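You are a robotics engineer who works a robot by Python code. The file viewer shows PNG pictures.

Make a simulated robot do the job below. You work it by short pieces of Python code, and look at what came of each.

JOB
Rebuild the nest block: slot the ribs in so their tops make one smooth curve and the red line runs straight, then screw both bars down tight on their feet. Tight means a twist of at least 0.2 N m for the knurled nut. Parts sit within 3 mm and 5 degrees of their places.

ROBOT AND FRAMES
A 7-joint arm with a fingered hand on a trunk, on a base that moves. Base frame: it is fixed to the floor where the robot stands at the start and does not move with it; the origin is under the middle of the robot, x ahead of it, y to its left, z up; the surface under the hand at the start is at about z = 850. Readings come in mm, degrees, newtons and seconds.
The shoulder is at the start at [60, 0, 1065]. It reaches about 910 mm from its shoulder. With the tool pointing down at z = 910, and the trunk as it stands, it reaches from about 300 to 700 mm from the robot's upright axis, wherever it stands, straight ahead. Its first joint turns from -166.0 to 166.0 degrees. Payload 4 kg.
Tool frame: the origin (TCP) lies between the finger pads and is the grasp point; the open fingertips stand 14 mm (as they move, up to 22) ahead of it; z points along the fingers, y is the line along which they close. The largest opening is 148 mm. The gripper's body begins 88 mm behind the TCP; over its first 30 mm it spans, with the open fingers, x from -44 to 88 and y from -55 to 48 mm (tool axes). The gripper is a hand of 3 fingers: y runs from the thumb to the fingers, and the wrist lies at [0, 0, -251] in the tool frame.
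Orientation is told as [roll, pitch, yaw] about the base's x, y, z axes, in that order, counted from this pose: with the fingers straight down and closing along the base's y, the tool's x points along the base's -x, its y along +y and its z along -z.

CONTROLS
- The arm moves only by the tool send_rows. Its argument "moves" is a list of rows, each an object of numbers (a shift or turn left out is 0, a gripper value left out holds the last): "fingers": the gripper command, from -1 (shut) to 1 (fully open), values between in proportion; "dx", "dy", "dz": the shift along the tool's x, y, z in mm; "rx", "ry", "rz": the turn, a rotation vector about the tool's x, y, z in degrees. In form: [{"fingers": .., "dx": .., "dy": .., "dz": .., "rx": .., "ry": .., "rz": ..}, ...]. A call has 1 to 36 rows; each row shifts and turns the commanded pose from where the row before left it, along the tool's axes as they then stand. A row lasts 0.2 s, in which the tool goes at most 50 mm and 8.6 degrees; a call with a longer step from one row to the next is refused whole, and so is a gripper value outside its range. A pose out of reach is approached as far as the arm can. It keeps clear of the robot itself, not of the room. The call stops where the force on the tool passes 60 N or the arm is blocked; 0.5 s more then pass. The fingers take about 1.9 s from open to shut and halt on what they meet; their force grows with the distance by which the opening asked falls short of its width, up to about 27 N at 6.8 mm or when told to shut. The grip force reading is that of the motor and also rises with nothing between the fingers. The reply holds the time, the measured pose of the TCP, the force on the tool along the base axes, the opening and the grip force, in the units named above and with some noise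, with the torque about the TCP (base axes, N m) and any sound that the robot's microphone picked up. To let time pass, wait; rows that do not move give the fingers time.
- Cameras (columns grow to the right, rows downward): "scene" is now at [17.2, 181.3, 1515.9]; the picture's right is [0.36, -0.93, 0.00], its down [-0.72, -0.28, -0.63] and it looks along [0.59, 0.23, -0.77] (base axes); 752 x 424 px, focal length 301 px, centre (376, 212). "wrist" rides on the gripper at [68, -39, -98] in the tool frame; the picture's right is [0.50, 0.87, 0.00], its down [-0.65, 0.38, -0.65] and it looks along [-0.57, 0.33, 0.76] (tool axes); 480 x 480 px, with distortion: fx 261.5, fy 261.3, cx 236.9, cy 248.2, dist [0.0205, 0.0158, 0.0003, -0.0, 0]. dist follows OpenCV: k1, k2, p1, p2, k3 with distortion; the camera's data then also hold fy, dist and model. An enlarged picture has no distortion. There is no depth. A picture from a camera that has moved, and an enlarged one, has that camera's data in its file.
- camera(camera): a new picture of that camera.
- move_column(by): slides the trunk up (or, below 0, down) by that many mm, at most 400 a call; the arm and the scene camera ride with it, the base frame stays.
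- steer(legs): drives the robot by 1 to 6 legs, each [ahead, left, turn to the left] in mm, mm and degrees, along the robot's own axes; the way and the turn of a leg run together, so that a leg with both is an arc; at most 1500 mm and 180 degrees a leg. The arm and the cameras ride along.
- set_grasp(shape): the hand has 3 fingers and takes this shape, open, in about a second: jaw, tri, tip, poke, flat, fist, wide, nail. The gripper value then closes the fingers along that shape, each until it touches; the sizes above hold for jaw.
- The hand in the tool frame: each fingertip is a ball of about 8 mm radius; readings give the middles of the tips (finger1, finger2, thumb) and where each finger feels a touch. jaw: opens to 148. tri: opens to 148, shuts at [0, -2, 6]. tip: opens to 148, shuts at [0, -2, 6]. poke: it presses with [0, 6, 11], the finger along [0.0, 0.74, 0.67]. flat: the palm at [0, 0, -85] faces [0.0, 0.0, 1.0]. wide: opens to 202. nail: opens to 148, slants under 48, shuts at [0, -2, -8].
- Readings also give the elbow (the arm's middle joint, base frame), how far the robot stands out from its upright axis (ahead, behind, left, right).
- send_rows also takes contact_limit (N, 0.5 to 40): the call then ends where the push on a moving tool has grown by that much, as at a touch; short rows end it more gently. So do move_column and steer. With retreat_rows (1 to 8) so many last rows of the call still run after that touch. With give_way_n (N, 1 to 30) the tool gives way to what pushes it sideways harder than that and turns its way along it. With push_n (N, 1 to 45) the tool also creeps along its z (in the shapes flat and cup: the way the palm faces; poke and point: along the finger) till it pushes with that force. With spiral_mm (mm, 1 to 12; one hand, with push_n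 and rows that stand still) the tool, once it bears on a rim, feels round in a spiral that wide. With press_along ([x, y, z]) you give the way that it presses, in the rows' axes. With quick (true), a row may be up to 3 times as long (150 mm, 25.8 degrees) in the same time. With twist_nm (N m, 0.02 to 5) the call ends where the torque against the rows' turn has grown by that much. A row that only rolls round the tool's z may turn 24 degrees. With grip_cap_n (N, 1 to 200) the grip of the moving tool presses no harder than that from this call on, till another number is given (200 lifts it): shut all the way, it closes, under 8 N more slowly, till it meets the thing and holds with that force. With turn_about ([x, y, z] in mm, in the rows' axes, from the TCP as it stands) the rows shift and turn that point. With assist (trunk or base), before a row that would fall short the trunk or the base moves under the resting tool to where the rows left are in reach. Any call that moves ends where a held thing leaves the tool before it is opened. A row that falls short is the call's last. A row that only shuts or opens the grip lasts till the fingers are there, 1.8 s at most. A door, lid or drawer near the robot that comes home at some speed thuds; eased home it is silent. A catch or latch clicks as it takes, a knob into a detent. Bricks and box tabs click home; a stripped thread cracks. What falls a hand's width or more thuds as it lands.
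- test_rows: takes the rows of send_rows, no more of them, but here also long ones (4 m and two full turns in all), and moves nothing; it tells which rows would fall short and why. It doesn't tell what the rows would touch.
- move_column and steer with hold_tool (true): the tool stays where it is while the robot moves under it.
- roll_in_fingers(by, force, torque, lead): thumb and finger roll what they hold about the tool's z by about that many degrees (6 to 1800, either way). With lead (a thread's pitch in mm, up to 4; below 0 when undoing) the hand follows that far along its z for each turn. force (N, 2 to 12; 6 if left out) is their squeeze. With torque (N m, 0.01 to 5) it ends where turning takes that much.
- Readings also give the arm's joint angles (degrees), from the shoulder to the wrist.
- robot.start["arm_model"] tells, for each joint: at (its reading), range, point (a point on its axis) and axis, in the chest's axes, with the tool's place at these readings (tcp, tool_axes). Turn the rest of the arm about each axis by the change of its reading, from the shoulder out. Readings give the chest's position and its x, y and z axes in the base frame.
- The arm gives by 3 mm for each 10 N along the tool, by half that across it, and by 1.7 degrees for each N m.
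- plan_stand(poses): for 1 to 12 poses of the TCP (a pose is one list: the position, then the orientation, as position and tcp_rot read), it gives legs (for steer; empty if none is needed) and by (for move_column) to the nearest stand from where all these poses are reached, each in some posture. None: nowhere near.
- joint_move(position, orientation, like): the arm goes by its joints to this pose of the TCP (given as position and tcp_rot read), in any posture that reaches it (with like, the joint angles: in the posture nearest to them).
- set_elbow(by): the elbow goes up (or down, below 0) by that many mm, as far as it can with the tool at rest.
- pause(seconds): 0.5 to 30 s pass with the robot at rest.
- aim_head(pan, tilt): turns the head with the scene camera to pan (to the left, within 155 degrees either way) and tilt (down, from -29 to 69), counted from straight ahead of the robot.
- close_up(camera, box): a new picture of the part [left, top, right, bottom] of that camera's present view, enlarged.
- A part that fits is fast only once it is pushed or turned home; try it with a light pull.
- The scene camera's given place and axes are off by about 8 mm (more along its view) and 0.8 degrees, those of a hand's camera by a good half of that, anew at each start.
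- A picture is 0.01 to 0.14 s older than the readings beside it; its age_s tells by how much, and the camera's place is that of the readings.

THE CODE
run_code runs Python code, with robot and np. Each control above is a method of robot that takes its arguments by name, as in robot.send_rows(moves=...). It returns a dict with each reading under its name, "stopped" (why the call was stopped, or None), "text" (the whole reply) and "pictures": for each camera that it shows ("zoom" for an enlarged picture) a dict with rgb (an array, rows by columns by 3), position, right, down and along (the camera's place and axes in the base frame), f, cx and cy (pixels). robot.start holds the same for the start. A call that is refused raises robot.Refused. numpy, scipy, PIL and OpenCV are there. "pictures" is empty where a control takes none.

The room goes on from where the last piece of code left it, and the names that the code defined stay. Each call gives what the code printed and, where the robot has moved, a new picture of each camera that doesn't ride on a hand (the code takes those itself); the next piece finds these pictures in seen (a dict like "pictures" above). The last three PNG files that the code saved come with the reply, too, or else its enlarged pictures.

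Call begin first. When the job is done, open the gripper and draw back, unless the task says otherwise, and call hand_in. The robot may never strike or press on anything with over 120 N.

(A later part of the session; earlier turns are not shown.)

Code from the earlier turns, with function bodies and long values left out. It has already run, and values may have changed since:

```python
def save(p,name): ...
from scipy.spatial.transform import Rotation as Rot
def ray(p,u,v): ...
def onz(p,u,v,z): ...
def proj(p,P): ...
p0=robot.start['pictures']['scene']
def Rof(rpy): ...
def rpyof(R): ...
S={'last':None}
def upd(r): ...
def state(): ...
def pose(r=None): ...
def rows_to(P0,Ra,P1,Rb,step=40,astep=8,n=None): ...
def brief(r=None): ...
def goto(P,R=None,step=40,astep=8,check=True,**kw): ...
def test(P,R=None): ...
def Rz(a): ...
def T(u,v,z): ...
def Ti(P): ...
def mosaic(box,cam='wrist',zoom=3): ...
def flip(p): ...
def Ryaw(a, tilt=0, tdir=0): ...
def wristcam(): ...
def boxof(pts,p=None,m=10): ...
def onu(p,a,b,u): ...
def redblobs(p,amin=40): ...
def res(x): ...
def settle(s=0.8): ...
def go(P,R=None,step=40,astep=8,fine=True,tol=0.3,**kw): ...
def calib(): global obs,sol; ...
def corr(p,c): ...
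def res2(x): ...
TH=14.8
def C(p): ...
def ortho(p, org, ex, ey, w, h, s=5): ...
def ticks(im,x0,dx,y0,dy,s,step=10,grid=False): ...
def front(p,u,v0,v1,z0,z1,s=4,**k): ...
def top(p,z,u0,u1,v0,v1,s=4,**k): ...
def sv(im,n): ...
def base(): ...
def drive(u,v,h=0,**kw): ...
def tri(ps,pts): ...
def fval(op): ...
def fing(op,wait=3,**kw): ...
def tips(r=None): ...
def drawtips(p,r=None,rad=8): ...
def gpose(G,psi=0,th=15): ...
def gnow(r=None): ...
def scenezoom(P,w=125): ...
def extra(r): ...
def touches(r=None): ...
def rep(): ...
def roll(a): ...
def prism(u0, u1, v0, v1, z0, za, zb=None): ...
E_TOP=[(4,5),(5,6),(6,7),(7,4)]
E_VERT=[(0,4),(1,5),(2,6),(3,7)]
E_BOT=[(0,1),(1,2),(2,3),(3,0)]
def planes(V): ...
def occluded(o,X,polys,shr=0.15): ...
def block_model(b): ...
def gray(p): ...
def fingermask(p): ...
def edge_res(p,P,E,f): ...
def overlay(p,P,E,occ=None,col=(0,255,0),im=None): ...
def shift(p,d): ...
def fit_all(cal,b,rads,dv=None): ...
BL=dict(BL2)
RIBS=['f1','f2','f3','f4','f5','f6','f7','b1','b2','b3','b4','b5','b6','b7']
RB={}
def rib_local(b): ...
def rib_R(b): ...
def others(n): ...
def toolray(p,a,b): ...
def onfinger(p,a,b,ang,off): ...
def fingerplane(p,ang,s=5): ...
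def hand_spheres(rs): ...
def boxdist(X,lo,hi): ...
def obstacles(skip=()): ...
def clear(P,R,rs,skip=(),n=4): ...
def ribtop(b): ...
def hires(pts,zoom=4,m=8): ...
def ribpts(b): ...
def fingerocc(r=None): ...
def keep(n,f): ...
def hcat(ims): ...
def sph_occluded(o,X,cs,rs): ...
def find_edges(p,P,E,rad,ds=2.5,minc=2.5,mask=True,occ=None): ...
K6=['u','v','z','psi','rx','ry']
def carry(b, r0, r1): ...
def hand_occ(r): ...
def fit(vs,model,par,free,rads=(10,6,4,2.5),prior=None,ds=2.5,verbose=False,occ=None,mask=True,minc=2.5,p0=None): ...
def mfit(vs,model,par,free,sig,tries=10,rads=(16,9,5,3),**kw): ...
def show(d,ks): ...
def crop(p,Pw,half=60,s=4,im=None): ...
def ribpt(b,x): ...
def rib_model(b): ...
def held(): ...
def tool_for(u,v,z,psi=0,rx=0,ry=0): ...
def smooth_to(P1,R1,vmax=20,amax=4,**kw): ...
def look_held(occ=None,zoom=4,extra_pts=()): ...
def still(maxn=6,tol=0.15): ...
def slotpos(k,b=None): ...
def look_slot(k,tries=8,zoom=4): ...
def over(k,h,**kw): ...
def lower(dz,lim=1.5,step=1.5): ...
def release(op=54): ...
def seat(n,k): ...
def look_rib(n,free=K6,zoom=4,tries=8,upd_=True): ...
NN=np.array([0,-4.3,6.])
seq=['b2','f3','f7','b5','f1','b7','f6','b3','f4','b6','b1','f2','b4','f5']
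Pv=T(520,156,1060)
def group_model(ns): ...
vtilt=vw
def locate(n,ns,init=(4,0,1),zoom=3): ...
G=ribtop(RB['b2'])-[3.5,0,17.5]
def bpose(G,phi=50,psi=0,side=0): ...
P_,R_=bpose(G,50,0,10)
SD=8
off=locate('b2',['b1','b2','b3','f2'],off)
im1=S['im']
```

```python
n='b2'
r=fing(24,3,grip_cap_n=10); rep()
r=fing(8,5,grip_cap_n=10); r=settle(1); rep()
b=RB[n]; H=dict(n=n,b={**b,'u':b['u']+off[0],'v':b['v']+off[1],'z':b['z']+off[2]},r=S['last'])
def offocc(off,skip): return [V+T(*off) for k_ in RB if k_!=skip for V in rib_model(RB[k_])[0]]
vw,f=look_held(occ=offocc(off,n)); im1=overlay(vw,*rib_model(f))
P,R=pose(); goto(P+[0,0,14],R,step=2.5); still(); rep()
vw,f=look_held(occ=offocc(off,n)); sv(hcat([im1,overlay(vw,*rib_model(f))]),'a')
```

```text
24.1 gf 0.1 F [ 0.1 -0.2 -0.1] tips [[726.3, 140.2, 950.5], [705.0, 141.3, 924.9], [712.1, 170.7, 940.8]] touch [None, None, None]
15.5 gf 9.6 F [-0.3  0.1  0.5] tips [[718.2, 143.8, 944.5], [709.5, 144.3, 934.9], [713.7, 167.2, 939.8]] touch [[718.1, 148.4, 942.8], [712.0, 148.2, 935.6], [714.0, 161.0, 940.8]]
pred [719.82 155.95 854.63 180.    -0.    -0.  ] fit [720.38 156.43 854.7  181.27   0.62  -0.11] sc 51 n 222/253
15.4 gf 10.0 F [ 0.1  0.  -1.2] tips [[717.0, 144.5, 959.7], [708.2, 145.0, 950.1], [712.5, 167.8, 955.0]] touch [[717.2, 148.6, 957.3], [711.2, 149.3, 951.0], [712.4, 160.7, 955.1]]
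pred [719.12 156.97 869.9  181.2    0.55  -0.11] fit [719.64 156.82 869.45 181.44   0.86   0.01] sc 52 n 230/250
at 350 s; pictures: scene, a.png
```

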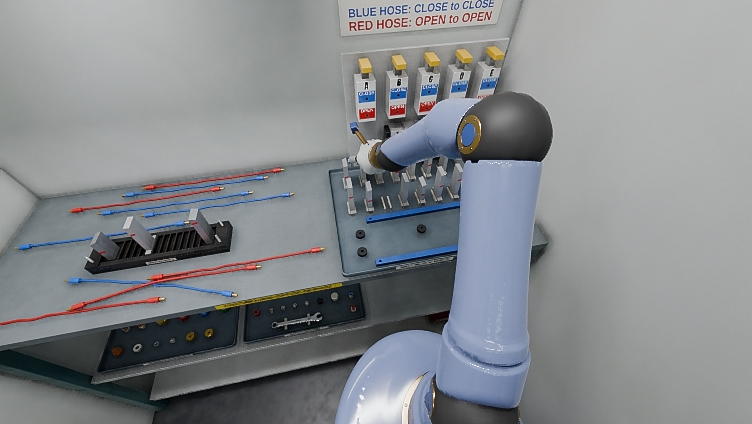

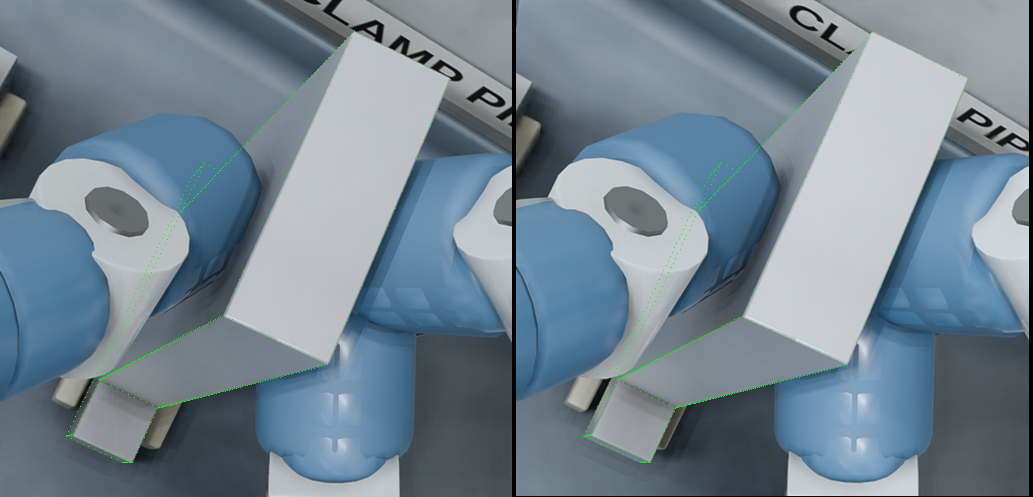

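```python
def rib_spheres(b):
    h=(b['hl']+b['hr'])/2; pts=[[x,0,z] for x in (-13,0,13) for z in np.linspace(6,h-5,10)]+[[x,0,5] for x in (-24,24)]
    return np.array([b['u'],b['v'],b['z']])+np.array(pts)@rib_R(b).T
def path_clear(wps,off=(0,0,0),rs=(12,12,17),skip=()):
    # wps: list of (u,v,z,psi) for the held rib
    b0=held(); cur=np.array([b0['u'],b0['v'],b0['z'],b0['psi']]); out=[]
    for w in wps:
        worst=(99,'',0)
        for t in np.linspace(0,1,12):
            x=cur+(np.array(w,float)-cur)*t; P,R=tool_for(*x); c=clear(P-T(*off),R,rs,skip=[H['n'],*skip],n=1)[0]; worst=min(worst,c)
            X=rib_spheres({**b0,'u':x[0],'v':x[1],'z':x[2],'psi':x[3],'rx':0,'ry':0})-np.array(off)
            for k_,(lo,hi) in obstacles([H['n'],'table',*skip]).items(): worst=min(worst,(round(float(boxdist(X,lo,hi).min()-7),1),k_,-1))
        out.append(worst); cur=np.array(w,float)
    return out
def holder_model(h):
    Rb=Rz(h['psi']); P=[(V@Rb.T+np.array([h['u'],h['v'],h['z']]))@Rz(TH).T for V in (prism(-24,24,h['g'],h['g']+h['w'],0,8),prism(-24,24,-h['g']-h['w'],-h['g'],0,8))]
    return P,[(a,i,j) for a in (0,1) for i,j in E_TOP+E_BOT+E_VERT]
HV={i:207.6-51.9*(i-1) for i in range(1,8)}
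hv=HV[3]
wps=[(700,157,905,180),(690,157,975,180),(615,hv,975,180),(615,hv,875,180)]
print(path_clear(wps+[(615,hv,854,180)],off))
for w in wps: smooth_to(*tool_for(*w),vmax=20)
still(); rep()
HO=dict(u=615,v=hv,z=854.5,psi=0,g=6.8,w=4)
def look_holder(free=('u','v','z'),tries=10):
    still(); pr=held(); vw=hires(ribpts(pr)+list(np.concatenate(holder_model(HO)[0])),zoom=4,m=12); oc=offocc(off,H['n'])
    f=mfit([vw],rib_model,pr,K6,[1,1,.7,.5,.7,.7],occ=oc,prior={'z':0.3},ds=1.5,tries=8)
    g=mfit([vw],holder_model,HO,list(free),[2,2,1,.2,.2][:len(free)],occ=oc+rib_model(f)[0],prior={'z':1.0,'g':1,'w':1},ds=1.5,tries=tries+6)
    HO.update({k_:g[k_] for k_ in free}); H.update(b=f,r=S['last']); held()
    e=np.array([f['u']-HO['u'],f['v']-HO['v'],f['z']-HO['z']]); ps=(f['psi']+90)%180-90
    print('holder',np.array([g[k_] for k_ in free]),'n %d/%d'%(g['n'],g['N']),'| rib-holder',e,'ang',np.array([ps,f['rx'],f['ry']]),'jump',np.array([f[k_]-pr[k_] for k_ in K6]),'sc %.0f n %d/%d'%(f['sc'],f['n'],f['N']))
    im=overlay(vw,*holder_model(HO),occ=oc+rib_model(f)[0],col=(255,0,255)); S['im']=overlay(vw,*rib_model(f),im=im,occ=oc); S['vw']=vw; return e,np.array([ps,f['rx'],f['ry']])
look_holder(); sv(S['im'],'a')
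```

```text
[(12.3, 'table', -1), (31.1, 'f2', -1), (32.2, 'b3', -1), (17.9, 'table', -1), (-3.1, 'table', -1)]
15.4 gf 9.5 F [ 0.3  0.1 -1.3] tips [[612.8, 92.0, 965.4], [604.1, 92.5, 955.7], [608.8, 115.3, 960.2]] touch [[611.5, 95.3, 963.6], [606.5, 95.0, 958.4], [607.9, 108.9, 960.0]]
holder [615.32 104.08 855.27] n 29/47 | rib-holder [-3.03 -0.18 16.88] ang [0.96 0.47 2.27] jump [-4.09  0.97 -2.8   0.9   0.51  2.67] sc 50 n 200/213
at 360 s; pictures: scene, a.png
```

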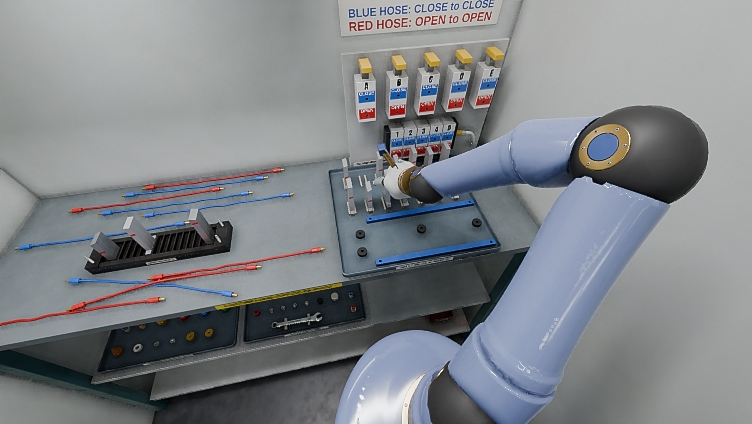

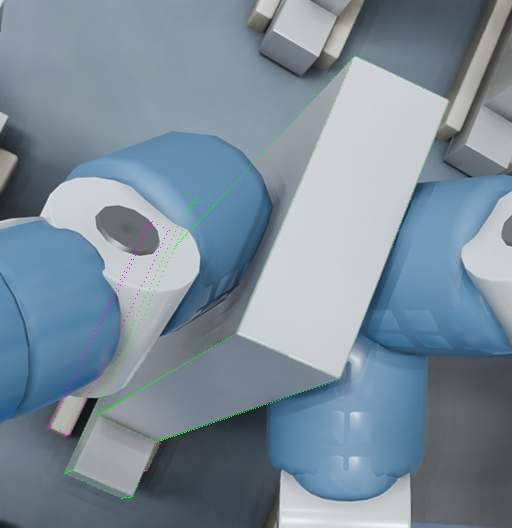

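```python
print('elbow',Ti(S['last']['elbow']),S['last']['stands out'],S['last']['joint angles'])
print('table right end',Ti(onz(p0,590,305,850)),Ti(onz(p0,547,178,850)))
HOL={}
for n_ in RIBS: HOL[n_]=dict(u=(611.85 if n_[0]=='f' else 716.55)+0.09*(int(n_[1])-4),v=207.6-51.87*(int(n_[1])-1),z=853.3,psi=0,g=6.8,w=4)
def tray_model(ns,hs):
    def mdl(g):
        P=[];E=[]; d=T(g['du'],g['dv'],g['dz'])
        for p,e in [rib_model(RB[k_]) for k_ in ns]+[holder_model({**HOL[k_],'g':g.get('g',6.8),'w':g.get('w',4)}) for k_ in hs]:
            E+=[(a+len(P),i,j) for a,i,j in e]; P+=[V+d for V in p]
        return P,E
    return mdl
g=mfit([vtilt],tray_model(['b1','b3','b4','f2','f4'],['b2','b3','b4','f2','f3','f4']),dict(du=4,dv=0.3,dz=1.2,g=6.8,w=4),['du','dv','dz','g','w'],[.5,.5,.5,.2,.2],tries=4,rads=(6,4,3,2.5)); show(g,['du','dv','dz','g','w'])
def intray(): return [k_ for k_ in RB if RB[k_]['v']<300 and k_!=H.get('n')]
def look_holder(hn,tries=8):
    global off
    still(); pr=held(); h=HOL[hn]
    near=lambda d: [k_ for k_ in d if abs((RB if k_ in RB and d is not HOL else HOL)[k_]['v']-h['v'])<70]
    ns=[k_ for k_ in intray() if abs(RB[k_]['v']-h['v'])<70]; hs=[k_ for k_ in HOL if abs(HOL[k_]['v']-h['v'])<70]
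    mdl=tray_model(ns,hs); p=C(wristcam()); mm=mosaic([110,70,400,370],zoom=3.2); mm['state']=S['last']; gray(mm); vw=C(mm)
    oc=offocc(off,H['n'])
    f=mfit([vw],rib_model,pr,K6,[1.5,1,.7,.5,.7,1],occ=oc,prior={'z':0.3},ds=1.5,tries=tries+2)
    g=mfit([vw],mdl,dict(du=off[0],dv=off[1],dz=off[2]),['du','dv','dz'],[1.5,1.5,1],occ=rib_model(f)[0],ds=2.5,tries=tries,rads=(10,6,4,2.5))
    off=np.array([g['du'],g['dv'],g['dz']]); H.update(b=f,r=S['last']); held()
    e=np.array([f['u']-h['u'],f['v']-h['v'],f['z']-h['z']])-off; ps=(f['psi']+90)%180-90
    print('off',off,'n %d/%d'%(g['n'],g['N']),'| rib-holder',e,'ang',np.array([ps,f['rx'],f['ry']]),'jump',np.array([f[k_]-pr[k_] for k_ in K6]),'sc %.0f n %d/%d'%(f['sc'],f['n'],f['N']))
    im=overlay(vw,*mdl(g),occ=rib_model(f)[0],col=(255,0,255)); S['im']=overlay(vw,*rib_model(f),im=im,occ=oc); S['vw']=vw; return e,np.array([ps,f['rx'],f['ry']])
def overh(hn,hh,**kw):
    h=HOL[hn]; ps=180 if abs(held()['psi'])>90 else 0
    return smooth_to(*tool_for(h['u']+off[0],h['v']+off[1],h['z']+off[2]+hh,psi=ps),**kw)
look_holder('f3'); overh('f3',12); look_holder('f3'); sv(S['im'],'a')
```

```text
elbow [ 195.08  -25.79 1344.1 ] [623.0, 311.0, 325.0, 295.0] [55.8, 30.8, 57.5, 128.0, 27.0, -17.8, 42.6]
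table right end [ 387.61 -283.04  850.  ] [ 802.86 -285.37  850.  ]
{'du': 4.0, 'dv': 0.24, 'dz': 0.77, 'g': 6.98, 'w': 3.93, 'med': 0.57, 'n': 729.0, 'N': 944.0, 'sc': 262.51}
off [3.21 0.16 0.5 ] n 600/921 | rib-holder [-2.7  -0.12 18.34] ang [0.99 0.48 2.28] jump [-0.01 -0.01 -0.01  0.03  0.01  0.01] sc 51 n 204/218
off [2.8  0.3  1.03] n 580/920 | rib-holder [-1.56 -0.31 11.91] ang [-0.02  0.15  0.38] jump [-1.01  0.38 -0.48 -0.03  0.03  0.2 ] sc 51 n 206/225
at 362 s; pictures: scene, a.png
```

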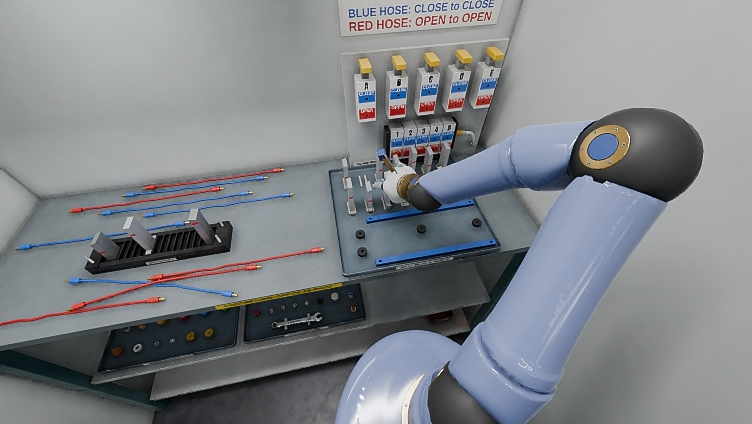

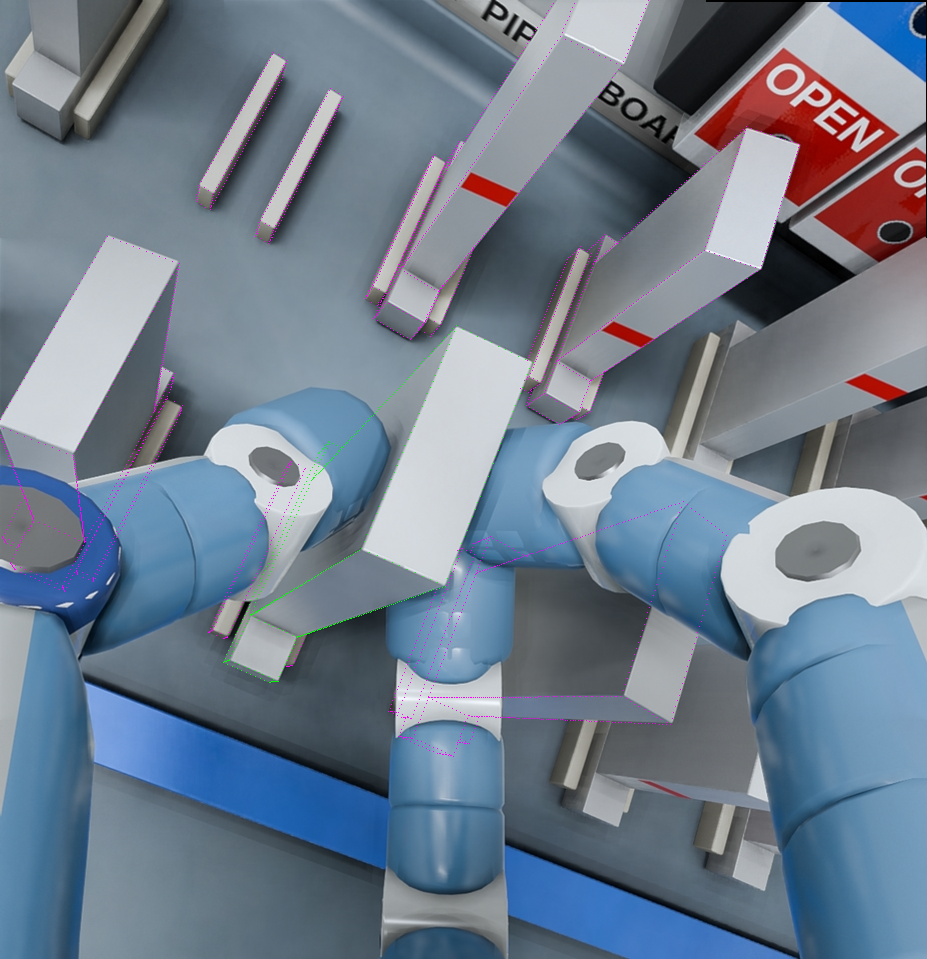

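```python
P,R=pose(); print(clear(P-T(*off)-[0,0,12],R,[23]*3,skip=[n]))
lower(8); e,a=look_holder('f3')
if e[2]<6:
    lower(e[2]+1.5,lim=2,step=1); e,a=look_holder('f3'); im1=S['im']
    if e[2]<1.5:
        release(30); b=H['b']; RB[n].update(u=b['u']-off[0],v=HOL['f3']['v'],z=853.3,psi=180,rx=0,ry=0); H={}
        P,R=pose(); goto(P+[0,0,55],R,step=4,contact_limit=2); still()
        locate(n,[n,'f2','f4','b3'],off); sv(hcat([im1,S['im']]),'a')
```

```text
[(8.5, 'f2', 21), (16.7, 'f4', 12), (48.1, 'f1', 20), (57.4, 'table', 12)]
lowered 7.8 stop None F [ 0.11 -0.11 -1.28]
off [3.5  0.84 2.67] n 617/942 | rib-holder [-1.06 -0.58  3.2 ] ang [-0.06  0.12  0.23] jump [ 0.34 -0.64  0.73 -0.04 -0.03 -0.15] sc 50 n 194/220
lowered 4.5 stop stopped in row 5: the force on the tool changed by as much as was asked; the commanded pose now lies on the row's line, as far along as the tool got F [-0.06  0.33  0.6 ]
off [2.52 0.18 0.87] n 594/918 | rib-holder [-1.3  -0.71 -0.03] ang [ 0.07 -0.09  0.02] jump [ 0.12 -0.25 -0.52  0.24 -0.27 -0.31] sc 49 n 194/220
30.2 gf 0.1 F [ 0.1 -0.1  0.2] tips [[621.0, 88.9, 956.8], [596.1, 89.3, 925.8], [606.3, 122.8, 942.3]] touch [None, None, None]
{'du': 3.22, 'dv': 0.75, 'dz': 0.88, 'med': 0.75, 'n': 319.0, 'N': 476.0, 'sc': 111.33}
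at 375 s; pictures: scene, a.png
```

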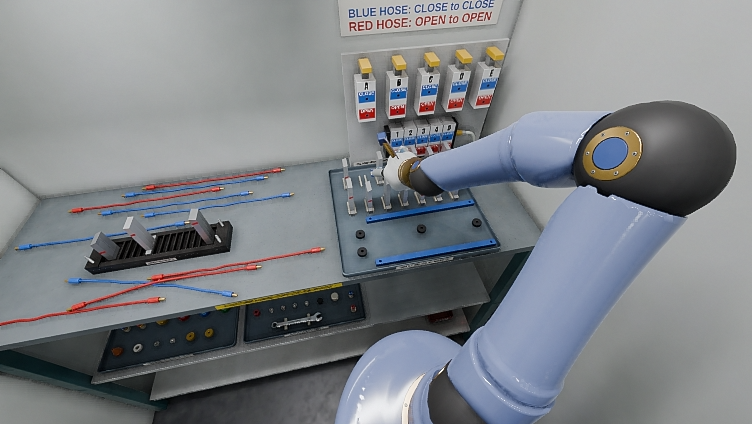

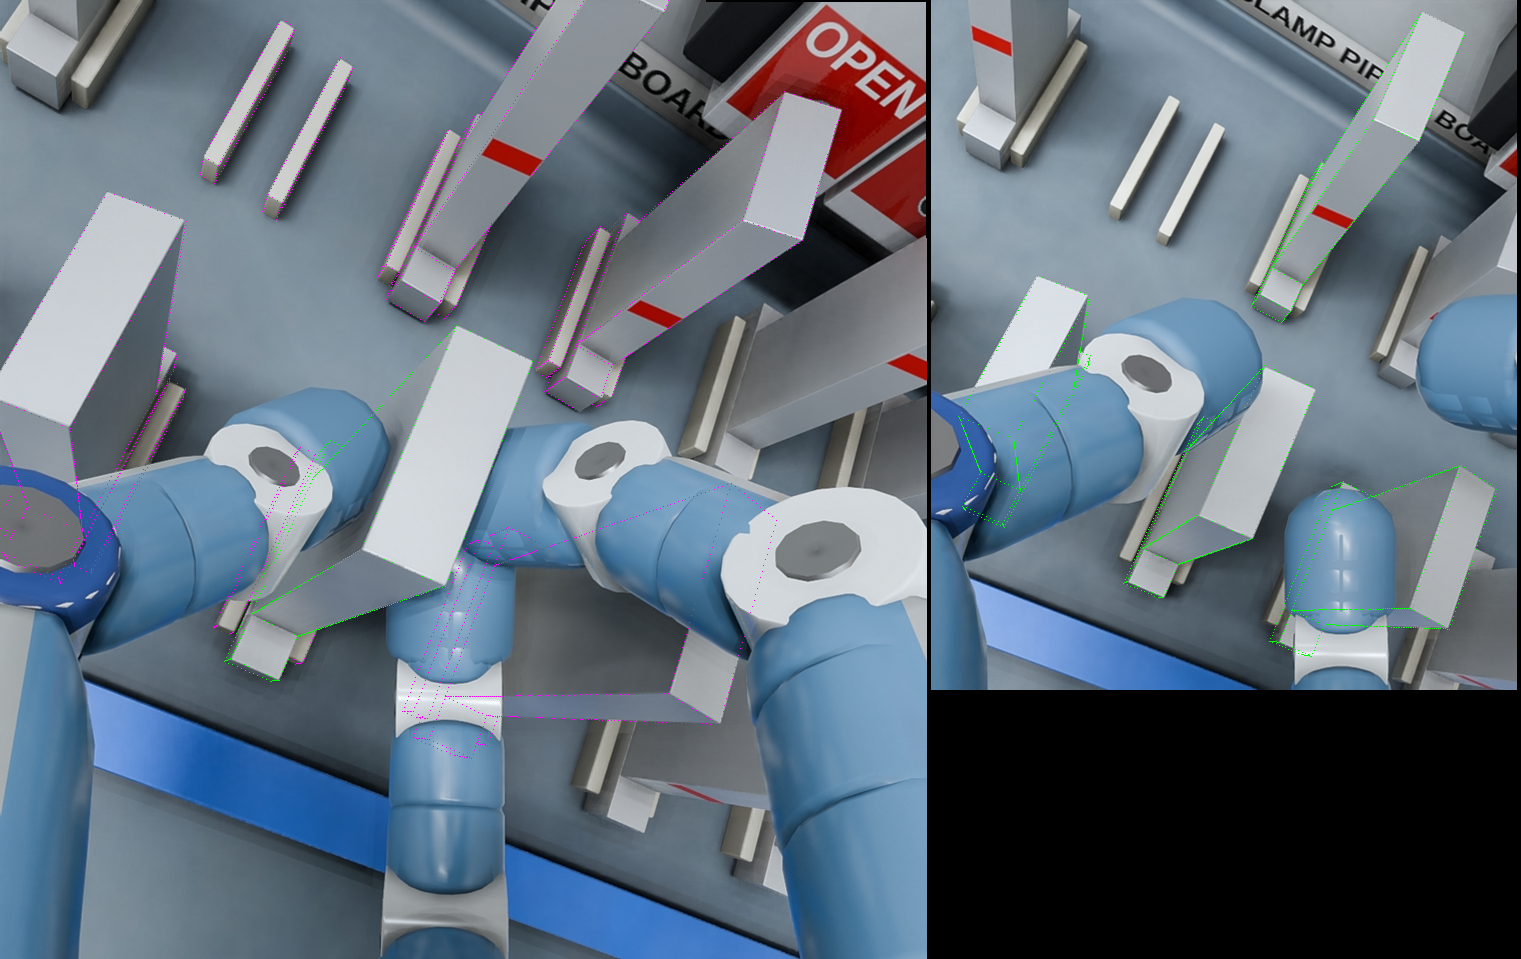

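```python
n='b2'; G=ribtop(RB[n])
camT=np.array([67.7,-43.7,-96.2])
for th in (15,20,23,26,30):
  for dep in (8,):
    P,R=gpose(G-[0,0,dep],180,th); sp=hand_spheres([15,27,27]); sp=sp[sp[:,4]<40]
    b=RB[n]; X=np.array([ribpt(b,[x,y,12]) for x in (-29,-24,-18) for y in (-6,0,6)])
    print(th,dep,clear(P,R,[35]*3,skip=[n],n=2),clear(P,R,[15,27,27],skip=[n],n=1),sph_occluded(P+R@camT,X,P+sp[:,:3]@R.T,sp[:,3]).astype(int))
```

```text
15 8 [(-3.2, 'f4', 2), (32.9, 'f2', 22)] [(4.2, 'f4', 2)] [0 0 0 0 0 0 0 0 0]
20 8 [(1.2, 'f4', 2), (32.1, 'f2', 21)] [(5.9, 'f4', 2)] [0 0 0 0 0 0 0 0 0]
23 8 [(3.8, 'f4', 2), (31.4, 'f2', 21)] [(6.9, 'f4', 2)] [0 0 0 0 0 0 0 0 0]
26 8 [(6.3, 'f4', 2), (30.8, 'f2', 21)] [(8.1, 'f4', 2)] [0 0 0 0 0 0 0 0 0]
30 8 [(9.5, 'f4', 2), (30.0, 'f2', 21)] [(9.9, 'f4', 2)] [0 0 0 0 0 0 1 0 0]
at 375 s; pictures: none, as the robot has not moved
```

```python
def go2(P,R,**kw):
    tx=test(P,R).split('\n')[0]
    if 'every row' not in tx: print(test(P,R)); raise RuntimeError('reach')
    return smooth_to(P,R,**kw)
def find_rib(n,sig=2.0,tries=14):
    still(); vw=hires(ribpts(RB[n]),zoom=4,m=14); oc=others(n)+block_model(BL)[0]
    f=mfit([vw],rib_model,RB[n],['u','v','z','psi'],[sig,sig,sig/2,.4],occ=oc,prior={'z':0.2,'psi':1},ds=1.5,tries=tries)
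    print(n,'at',np.array([f[k_] for k_ in K6[:4]]),'jump',np.array([f[k_]-RB[n][k_] for k_ in K6[:4]]),'sc %.0f n %d/%d'%(f['sc'],f['n'],f['N']))
    S['im']=overlay(vw,*rib_model(f),occ=oc)[::-1,::-1]; S['vw']=vw
    if f['n']<0.6*f['N'] or f['sc']<35: sv(S['im'],'a'); raise RuntimeError('poor fit')
    keep(n,f); return f
def pinch_approach(n,flip_=False,th=15,dep=8.5):
    ps=lambda: (RB[n]['psi']+90)%180-90+(180 if flip_ else 0)
    GG=lambda dz: gpose(ribtop(RB[n])+[0,0,dz-dep],ps(),th)
    c=clear(*GG(0),[35]*3,skip=[n],n=2); print('clear',c)
    if c[0][0]<2.5: raise RuntimeError('no room')
    go2(*GG(32),vmax=25,amax=6); find_rib(n); S['im1']=S['im']
    smooth_to(*GG(22)); r=goto(*GG(0),step=3,contact_limit=2)
    if r['stopped']: raise RuntimeError('touched on the way down')
    find_rib(n,1.0,8)
    for i in range(2):
        d=gnow()-(ribtop(RB[n])-[0,0,dep])
        if abs(d[0])<1.0 and abs(d[1])<0.8 and abs(d[2])<1.2: break
        smooth_to(*GG(0)); find_rib(n,0.7,6)
    print('pinch point error',gnow()-(ribtop(RB[n])-[0,0,dep]))
def pinch_close(n,cap=7):
    global H
    fing(45,2,grip_cap_n=cap); r=fing(29,5,grip_cap_n=cap); settle(1.5); rep()
    t=S['last'].get('touch')
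    if not t or t[1] is None or t[2] is None: raise RuntimeError('no pinch')
    H=dict(n=n,b=dict(RB[n]),r=S['last'])
    P,R=pose(); goto(P+[0,0,13],R,step=2.5); still(); rep()
    vw,f=look_held(occ=others(n)+block_model(BL)[0]); S['im']=overlay(vw,*rib_model(f))[::-1,::-1]
    if abs(f['z']-H['b']['z'])>5 or S['last']['gripper_force']<3: raise RuntimeError('check hold')
P,R=pose(); smooth_to(P+T(-30,0,40),R)
fing(54,1,grip_cap_n=200)
go2(T(590,104,1040),Ryaw(-200),vmax=30,amax=7); print(S['last']['joint angles'])
pinch_approach(n,True,25); print(S['last']['joint angles']); sv(hcat([S['im1'],S['im']]),'a')
```

```text
[8.8, 30.9, 12.4, 74.1, -6.5, 75.5, 112.8]
clear [(4.9, 'f4', 2), (30.8, 'f2', 21)]
b2 at [609.25 102.62 854.17 180.01] jump [-1.21 -1.24  0.87  0.01] sc 37 n 102/135
b2 at [610.97 102.94 853.69 180.11] jump [ 1.72  0.31 -0.48  0.1 ] sc 40 n 115/151
b2 at [611.18 103.25 854.08 179.88] jump [ 0.21  0.31  0.39 -0.23] sc 39 n 116/149
b2 at [611.02 102.16 853.45 179.76] jump [-0.16 -1.08 -0.63 -0.12] sc 36 n 115/150
pinch point error [ 2.22  1.77 -0.15]
[-11.1, 40.6, -3.3, 76.0, -24.2, 68.8, 168.2]
at 394 s; pictures: scene, a.png
```

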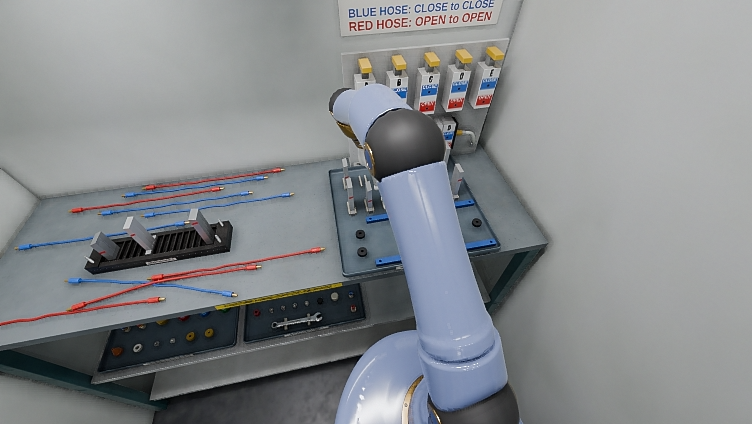

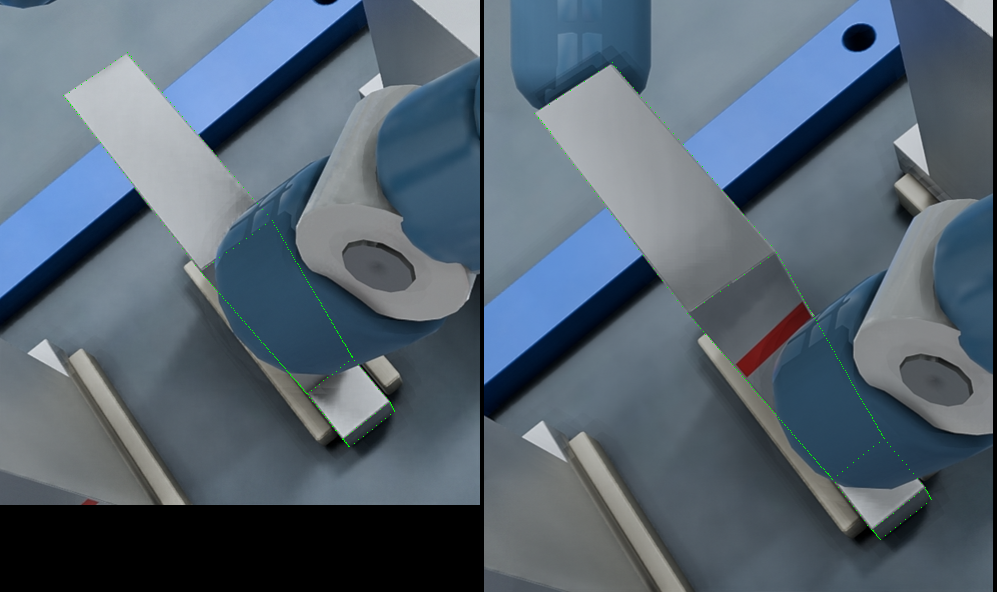

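```python
def nudge(d):
    P,R=pose(); dd=R.T@T(*d); g0=gnow()
    r=upd(robot.send_rows(moves=[dict(dx=float(dd[0]),dy=float(dd[1]),dz=float(dd[2]))])); still(); print('asked',np.array(d),'got',gnow()-g0,r['joint angles'])
for i in range(3):
    d=(ribtop(RB[n])-[0,0,8.5])-gnow()
    if np.abs(d).max()<0.7: break
    nudge(d); find_rib(n,0.7,6)
print(gnow()-(ribtop(RB[n])-[0,0,8.5]))
```

```text
asked [-2.22 -1.77  0.15] got [-3.44 -0.83 -0.08] [-11.1, 40.1, -3.4, 76.9, -24.2, 68.3, 168.2]
b2 at [610.75 103.01 853.3  179.88] jump [-0.27  0.84 -0.15  0.12] sc 40 n 127/154
asked [0.98 0.01 0.08] got [1.34 0.37 1.  ] [-11.1, 40.3, -3.4, 76.4, -24.2, 68.7, 168.1]
b2 at [611.03 103.68 852.44 179.86] jump [ 0.27  0.68 -0.86 -0.02] sc 40 n 129/153
asked [-0.09  0.31 -1.78] got [-0.39 -0.63 -1.6 ] [-11.1, 40.5, -3.4, 76.5, -24.2, 68.4, 168.2]
b2 at [610.41 102.04 854.05 179.82] jump [-0.61 -1.65  1.61 -0.03] sc 39 n 128/156
[ 0.31  0.71 -1.43]
at 400 s; pictures: scene, 856_zoom.png, 857_zoom.png, 858_zoom.png
```

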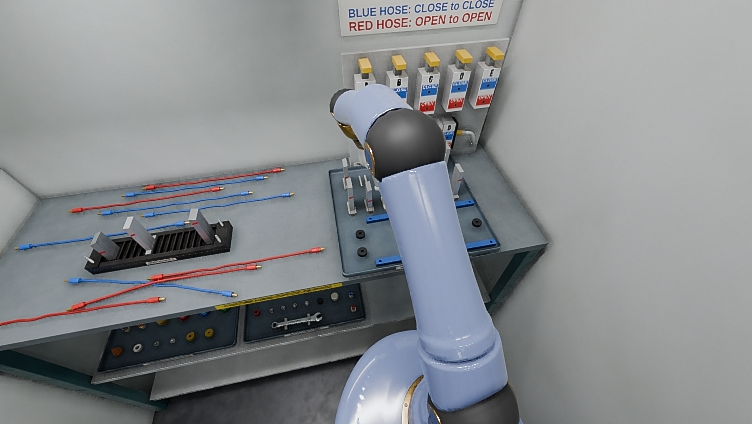

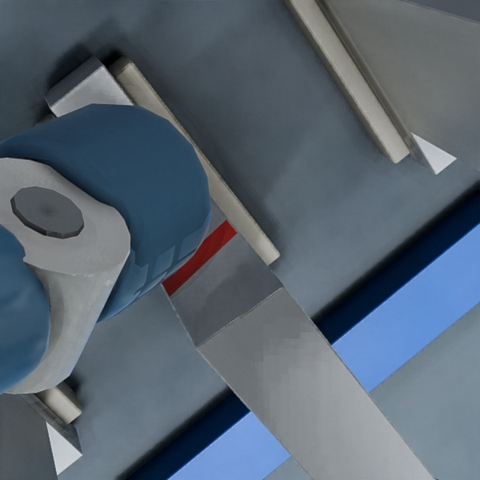

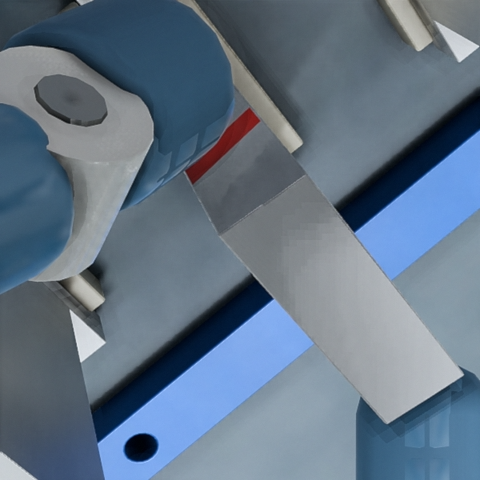

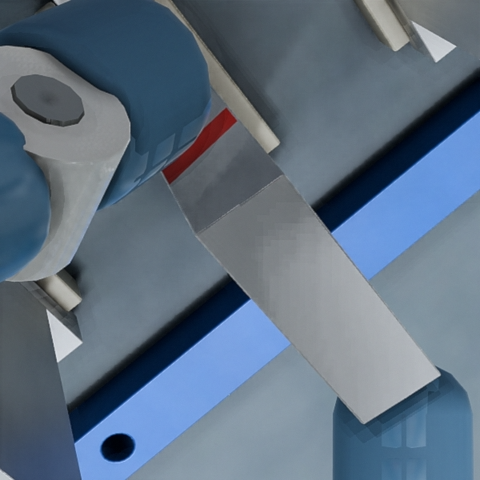

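```python
pinch_close(n); im1=S['im']
b=held()
wps=[(b['u'],b['v'],900,180),(490,b['v'],905,180)]
print(path_clear(wps,rs=(15,27,27)))
for w in wps: smooth_to(*tool_for(*w))
smooth_to(*tool_for(470,b['v']+20,930,180))
rep()
P,R=tool_for(470,b['v']+20,930,270); print(test(P,R).split('\n')[0], path_clear([(470,b['v']+20,930,270),(470,b['v']+20,930,360)],rs=(15,27,27)))
sv(im1,'a')
```

```text
35.5 gf 7.0 F [-0.2  0.   0. ] tips [[611.0, 76.6, 961.5], [585.0, 100.2, 946.1], [633.8, 101.6, 945.9]] touch [None, [591.2, 100.4, 946.1], [627.1, 101.1, 946.6]]
36.2 gf 6.8 F [ 0.7 -0.1 -1.3] tips [[610.7, 77.1, 974.5], [586.8, 103.2, 958.7], [633.5, 102.1, 958.9]] touch [None, [591.6, 102.6, 958.6], [627.3, 101.5, 957.8]]
pred [610.13 102.53 867.05 179.82   0.    -0.  ] fit [610.57 101.22 867.87 179.78   0.72  -0.42] sc 39 n 110/137
[(11.9, 'table', -1), (36.2, 'f4', -1)]
36.2 gf 7.2 F [ 0.3  0.2 -1. ] tips [[471.6, 95.8, 1037.1], [447.4, 121.6, 1021.2], [494.1, 120.8, 1021.0]] touch [None, [452.0, 120.8, 1021.1], [489.8, 121.4, 1020.9]]
every row is in reach [(74.0, 'table', -1), (74.0, 'table', -1)]
at 412 s; pictures: scene, a.png
```

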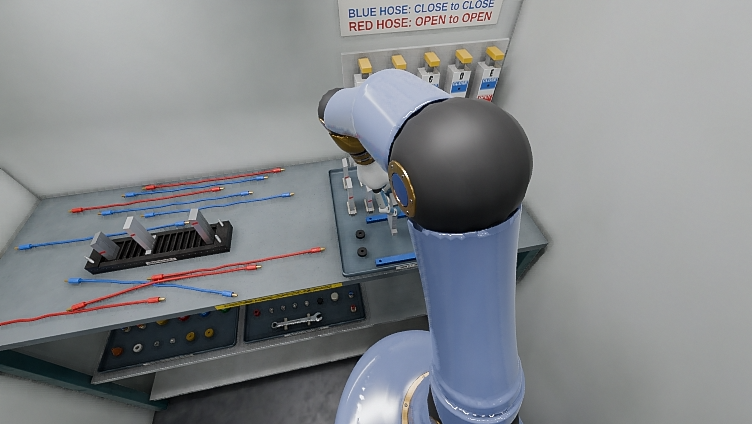

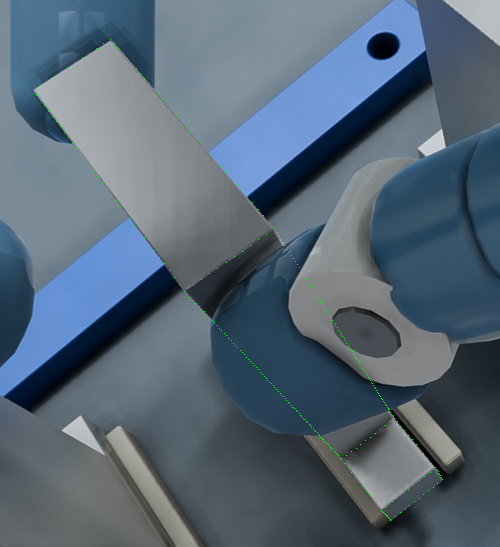

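```python
v_=held()['v']
smooth_to(*tool_for(470,v_,930,270),amax=6); smooth_to(*tool_for(470,v_,930,359.9),amax=6); rep(); print(S['last']['joint angles'])
vw,f=look_held()
def to_block(k):
    b=held(); s_=slotpos(k); bu,bv_=base()[0]
    r=drive(0,float(np.clip(bv_+s_[1]+12-b['v'],560,800))); still(); print('base',base())
    if r['stopped']: raise RuntimeError('drive')
    b=held(); wps=[(480,s_[1]+12,s_[2]+38,BL['psi']),(s_[0],s_[1]+12,s_[2]+38,BL['psi'])]
    c=path_clear(wps,rs=(15,27,27)); print('path',c)
    return wps
k=14
wps=to_block(k)
```

```text
36.1 gf 6.9 F [-0.4 -0.1 -1.4] tips [[468.6, 141.6, 1036.9], [493.3, 115.9, 1021.0], [446.0, 116.7, 1020.8]] touch [None, [487.5, 117.6, 1020.9], [452.3, 116.9, 1020.9]]
[-14.3, 15.8, -32.6, 105.6, 34.6, 73.3, -62.4]
pred [469.56 119.31 929.95   0.15   0.23   0.04] fit [468.39 116.09 930.33  -0.93  -2.07   0.03] sc 28 n 64/83
base (array([ -0.41, 624.42]), -0.8000000000000007)
path [(42.6, 'endR', 11), (10.7, 'endR', -1)]
at 429 s; pictures: scene, 884_zoom.png, 885_zoom.png, 886_zoom.png
```

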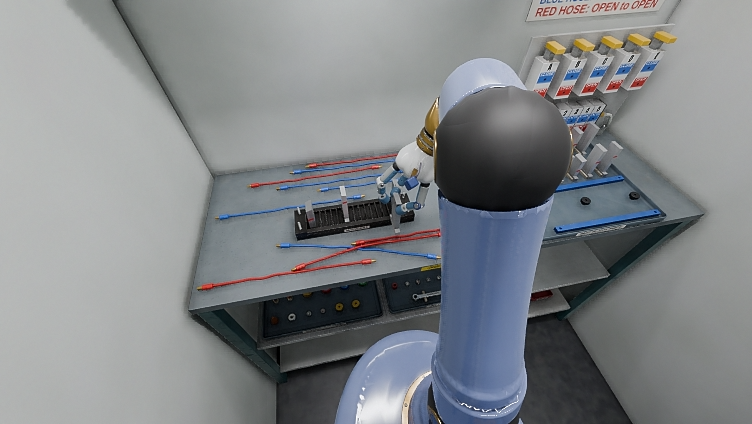

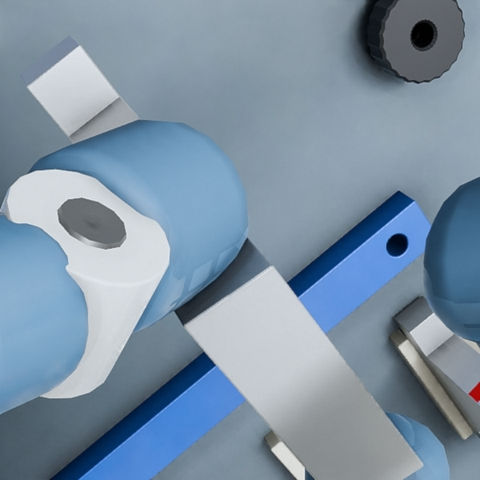

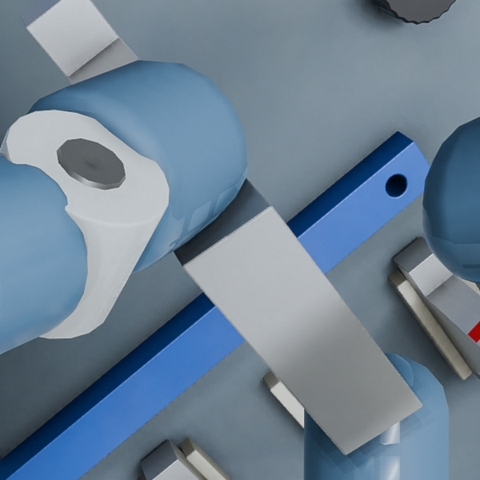

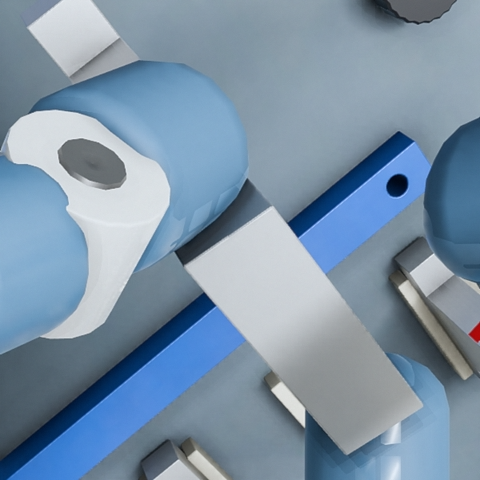

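```python
def hires(pts,zoom=4,m=16):
    p=C(wristcam()); mm=mosaic(boxof(pts,p,m),zoom=zoom); mm['state']=S['last']; gray(mm); return C(mm)
def look_held(occ=None,zoom=4,extra_pts=(),sig=(2,2,.7,.7,1.2,1.2),tries=14):
    pr=held(); vw=hires(ribpts(pr)+list(extra_pts),zoom=zoom)
    f=mfit([vw],rib_model,pr,K6,sig,occ=others(H['n']) if occ is None else occ,prior={'z':0.3},ds=1.5,tries=tries)
    print('held',np.array([f[k] for k in K6]),'jump',np.array([f[k]-pr[k] for k in K6]),'sc %.0f n %d/%d'%(f['sc'],f['n'],f['N']))
    H.update(b=f,r=S['last']); held(); S['im']=overlay(vw,*rib_model(f))[::-1,::-1]; return vw,f
look_held(); im1=S['im']
smooth_to(*tool_for(*wps[0])); look_held(); sv(hcat([im1,S['im']]),'a')
```

```text
held [462.9  623.13 928.85  -0.18   0.55  -0.05] jump [-0.44  0.26 -1.99  0.91  2.68 -0.16] sc 40 n 121/134
held [480.29 620.56 905.33   0.84   0.18   0.14] jump [ 0.84  0.66  0.62 -0.1  -0.06  0.06] sc 39 n 123/136
at 430 s; pictures: scene, a.png
```

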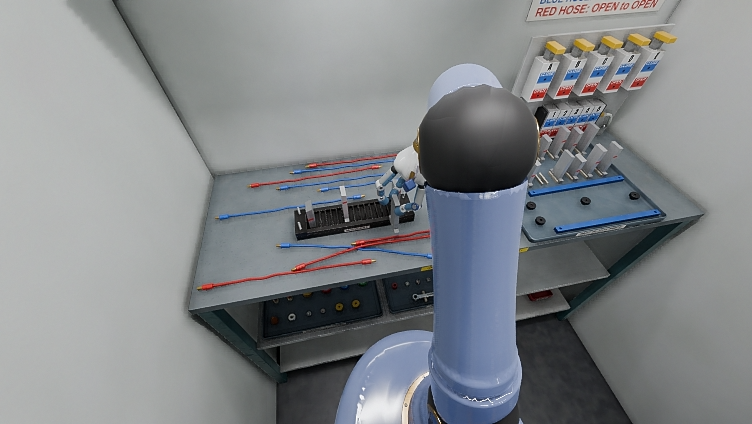

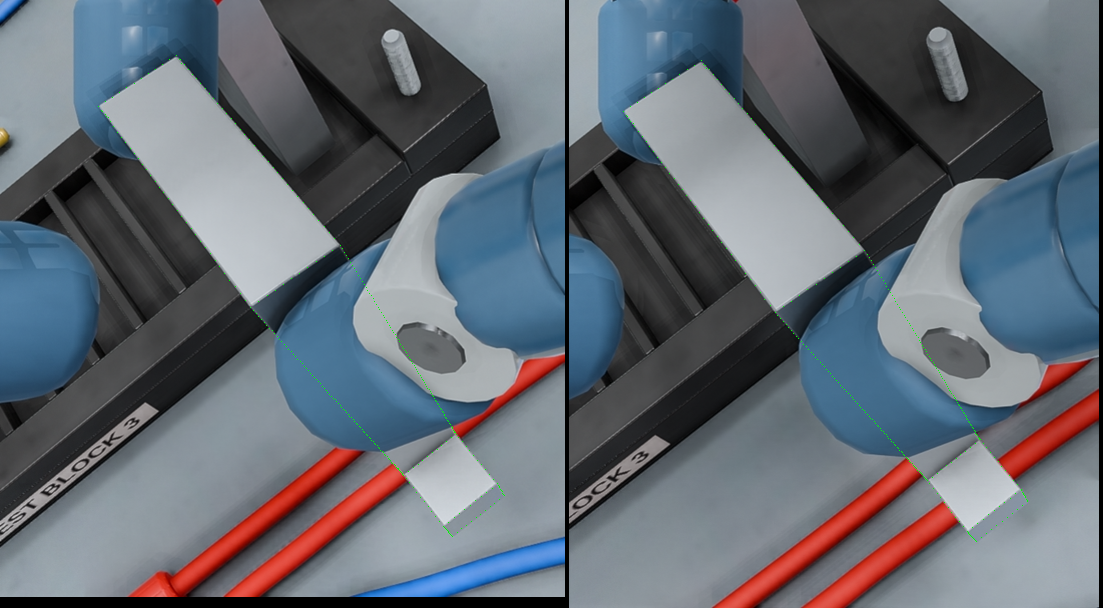

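```python
def over(k,h,dv=0,du=0,**kw):
    s_=slotpos(k); return smooth_to(*tool_for(s_[0]+du,s_[1]+dv,s_[2]+h,psi=BL['psi']),**kw)
smooth_to(*tool_for(*wps[1])); look_slot(k); im1=S['im']
over(k,15,4,vmax=8); look_slot(k)
over(k,12.5,0.6); e,a=look_slot(k); rep()
sv(hcat([im1,S['im']]),'a')
```

```text
blk [571.42 712.95   0.54   0.72] n 290/423 | rib-slot [ 3.1  12.06 37.81] ang [ 0.05  0.12 -0.26] jump [ 1.14  0.97  0.05 -0.11  0.01 -0.14] sc 39 n 106/147 gf 6.8
blk [568.8  713.23   0.71   0.78] n 274/393 | rib-slot [ 1.23  2.29 16.47] ang [-0.7  -2.62 -0.68] jump [-2.55 -0.37  0.92 -0.83 -2.12 -0.45] sc 31 n 75/97 gf 7.3
blk [570.06 712.42   1.29   0.76] n 290/389 | rib-slot [-3.24  1.96 14.17] ang [-0.83  1.36  0.29] jump [ 0.17 -1.47  1.55 -0.46  0.97  0.06] sc 27 n 69/92 gf 7.4
35.6 gf 7.4 F [-0.2  4.  -0.6] tips [[570.2, 632.3, 988.6], [595.6, 609.0, 971.5], [548.1, 607.4, 971.9]] touch [None, [589.9, 609.7, 971.5], [554.4, 607.8, 971.8]]
at 438 s; pictures: scene, a.png
```

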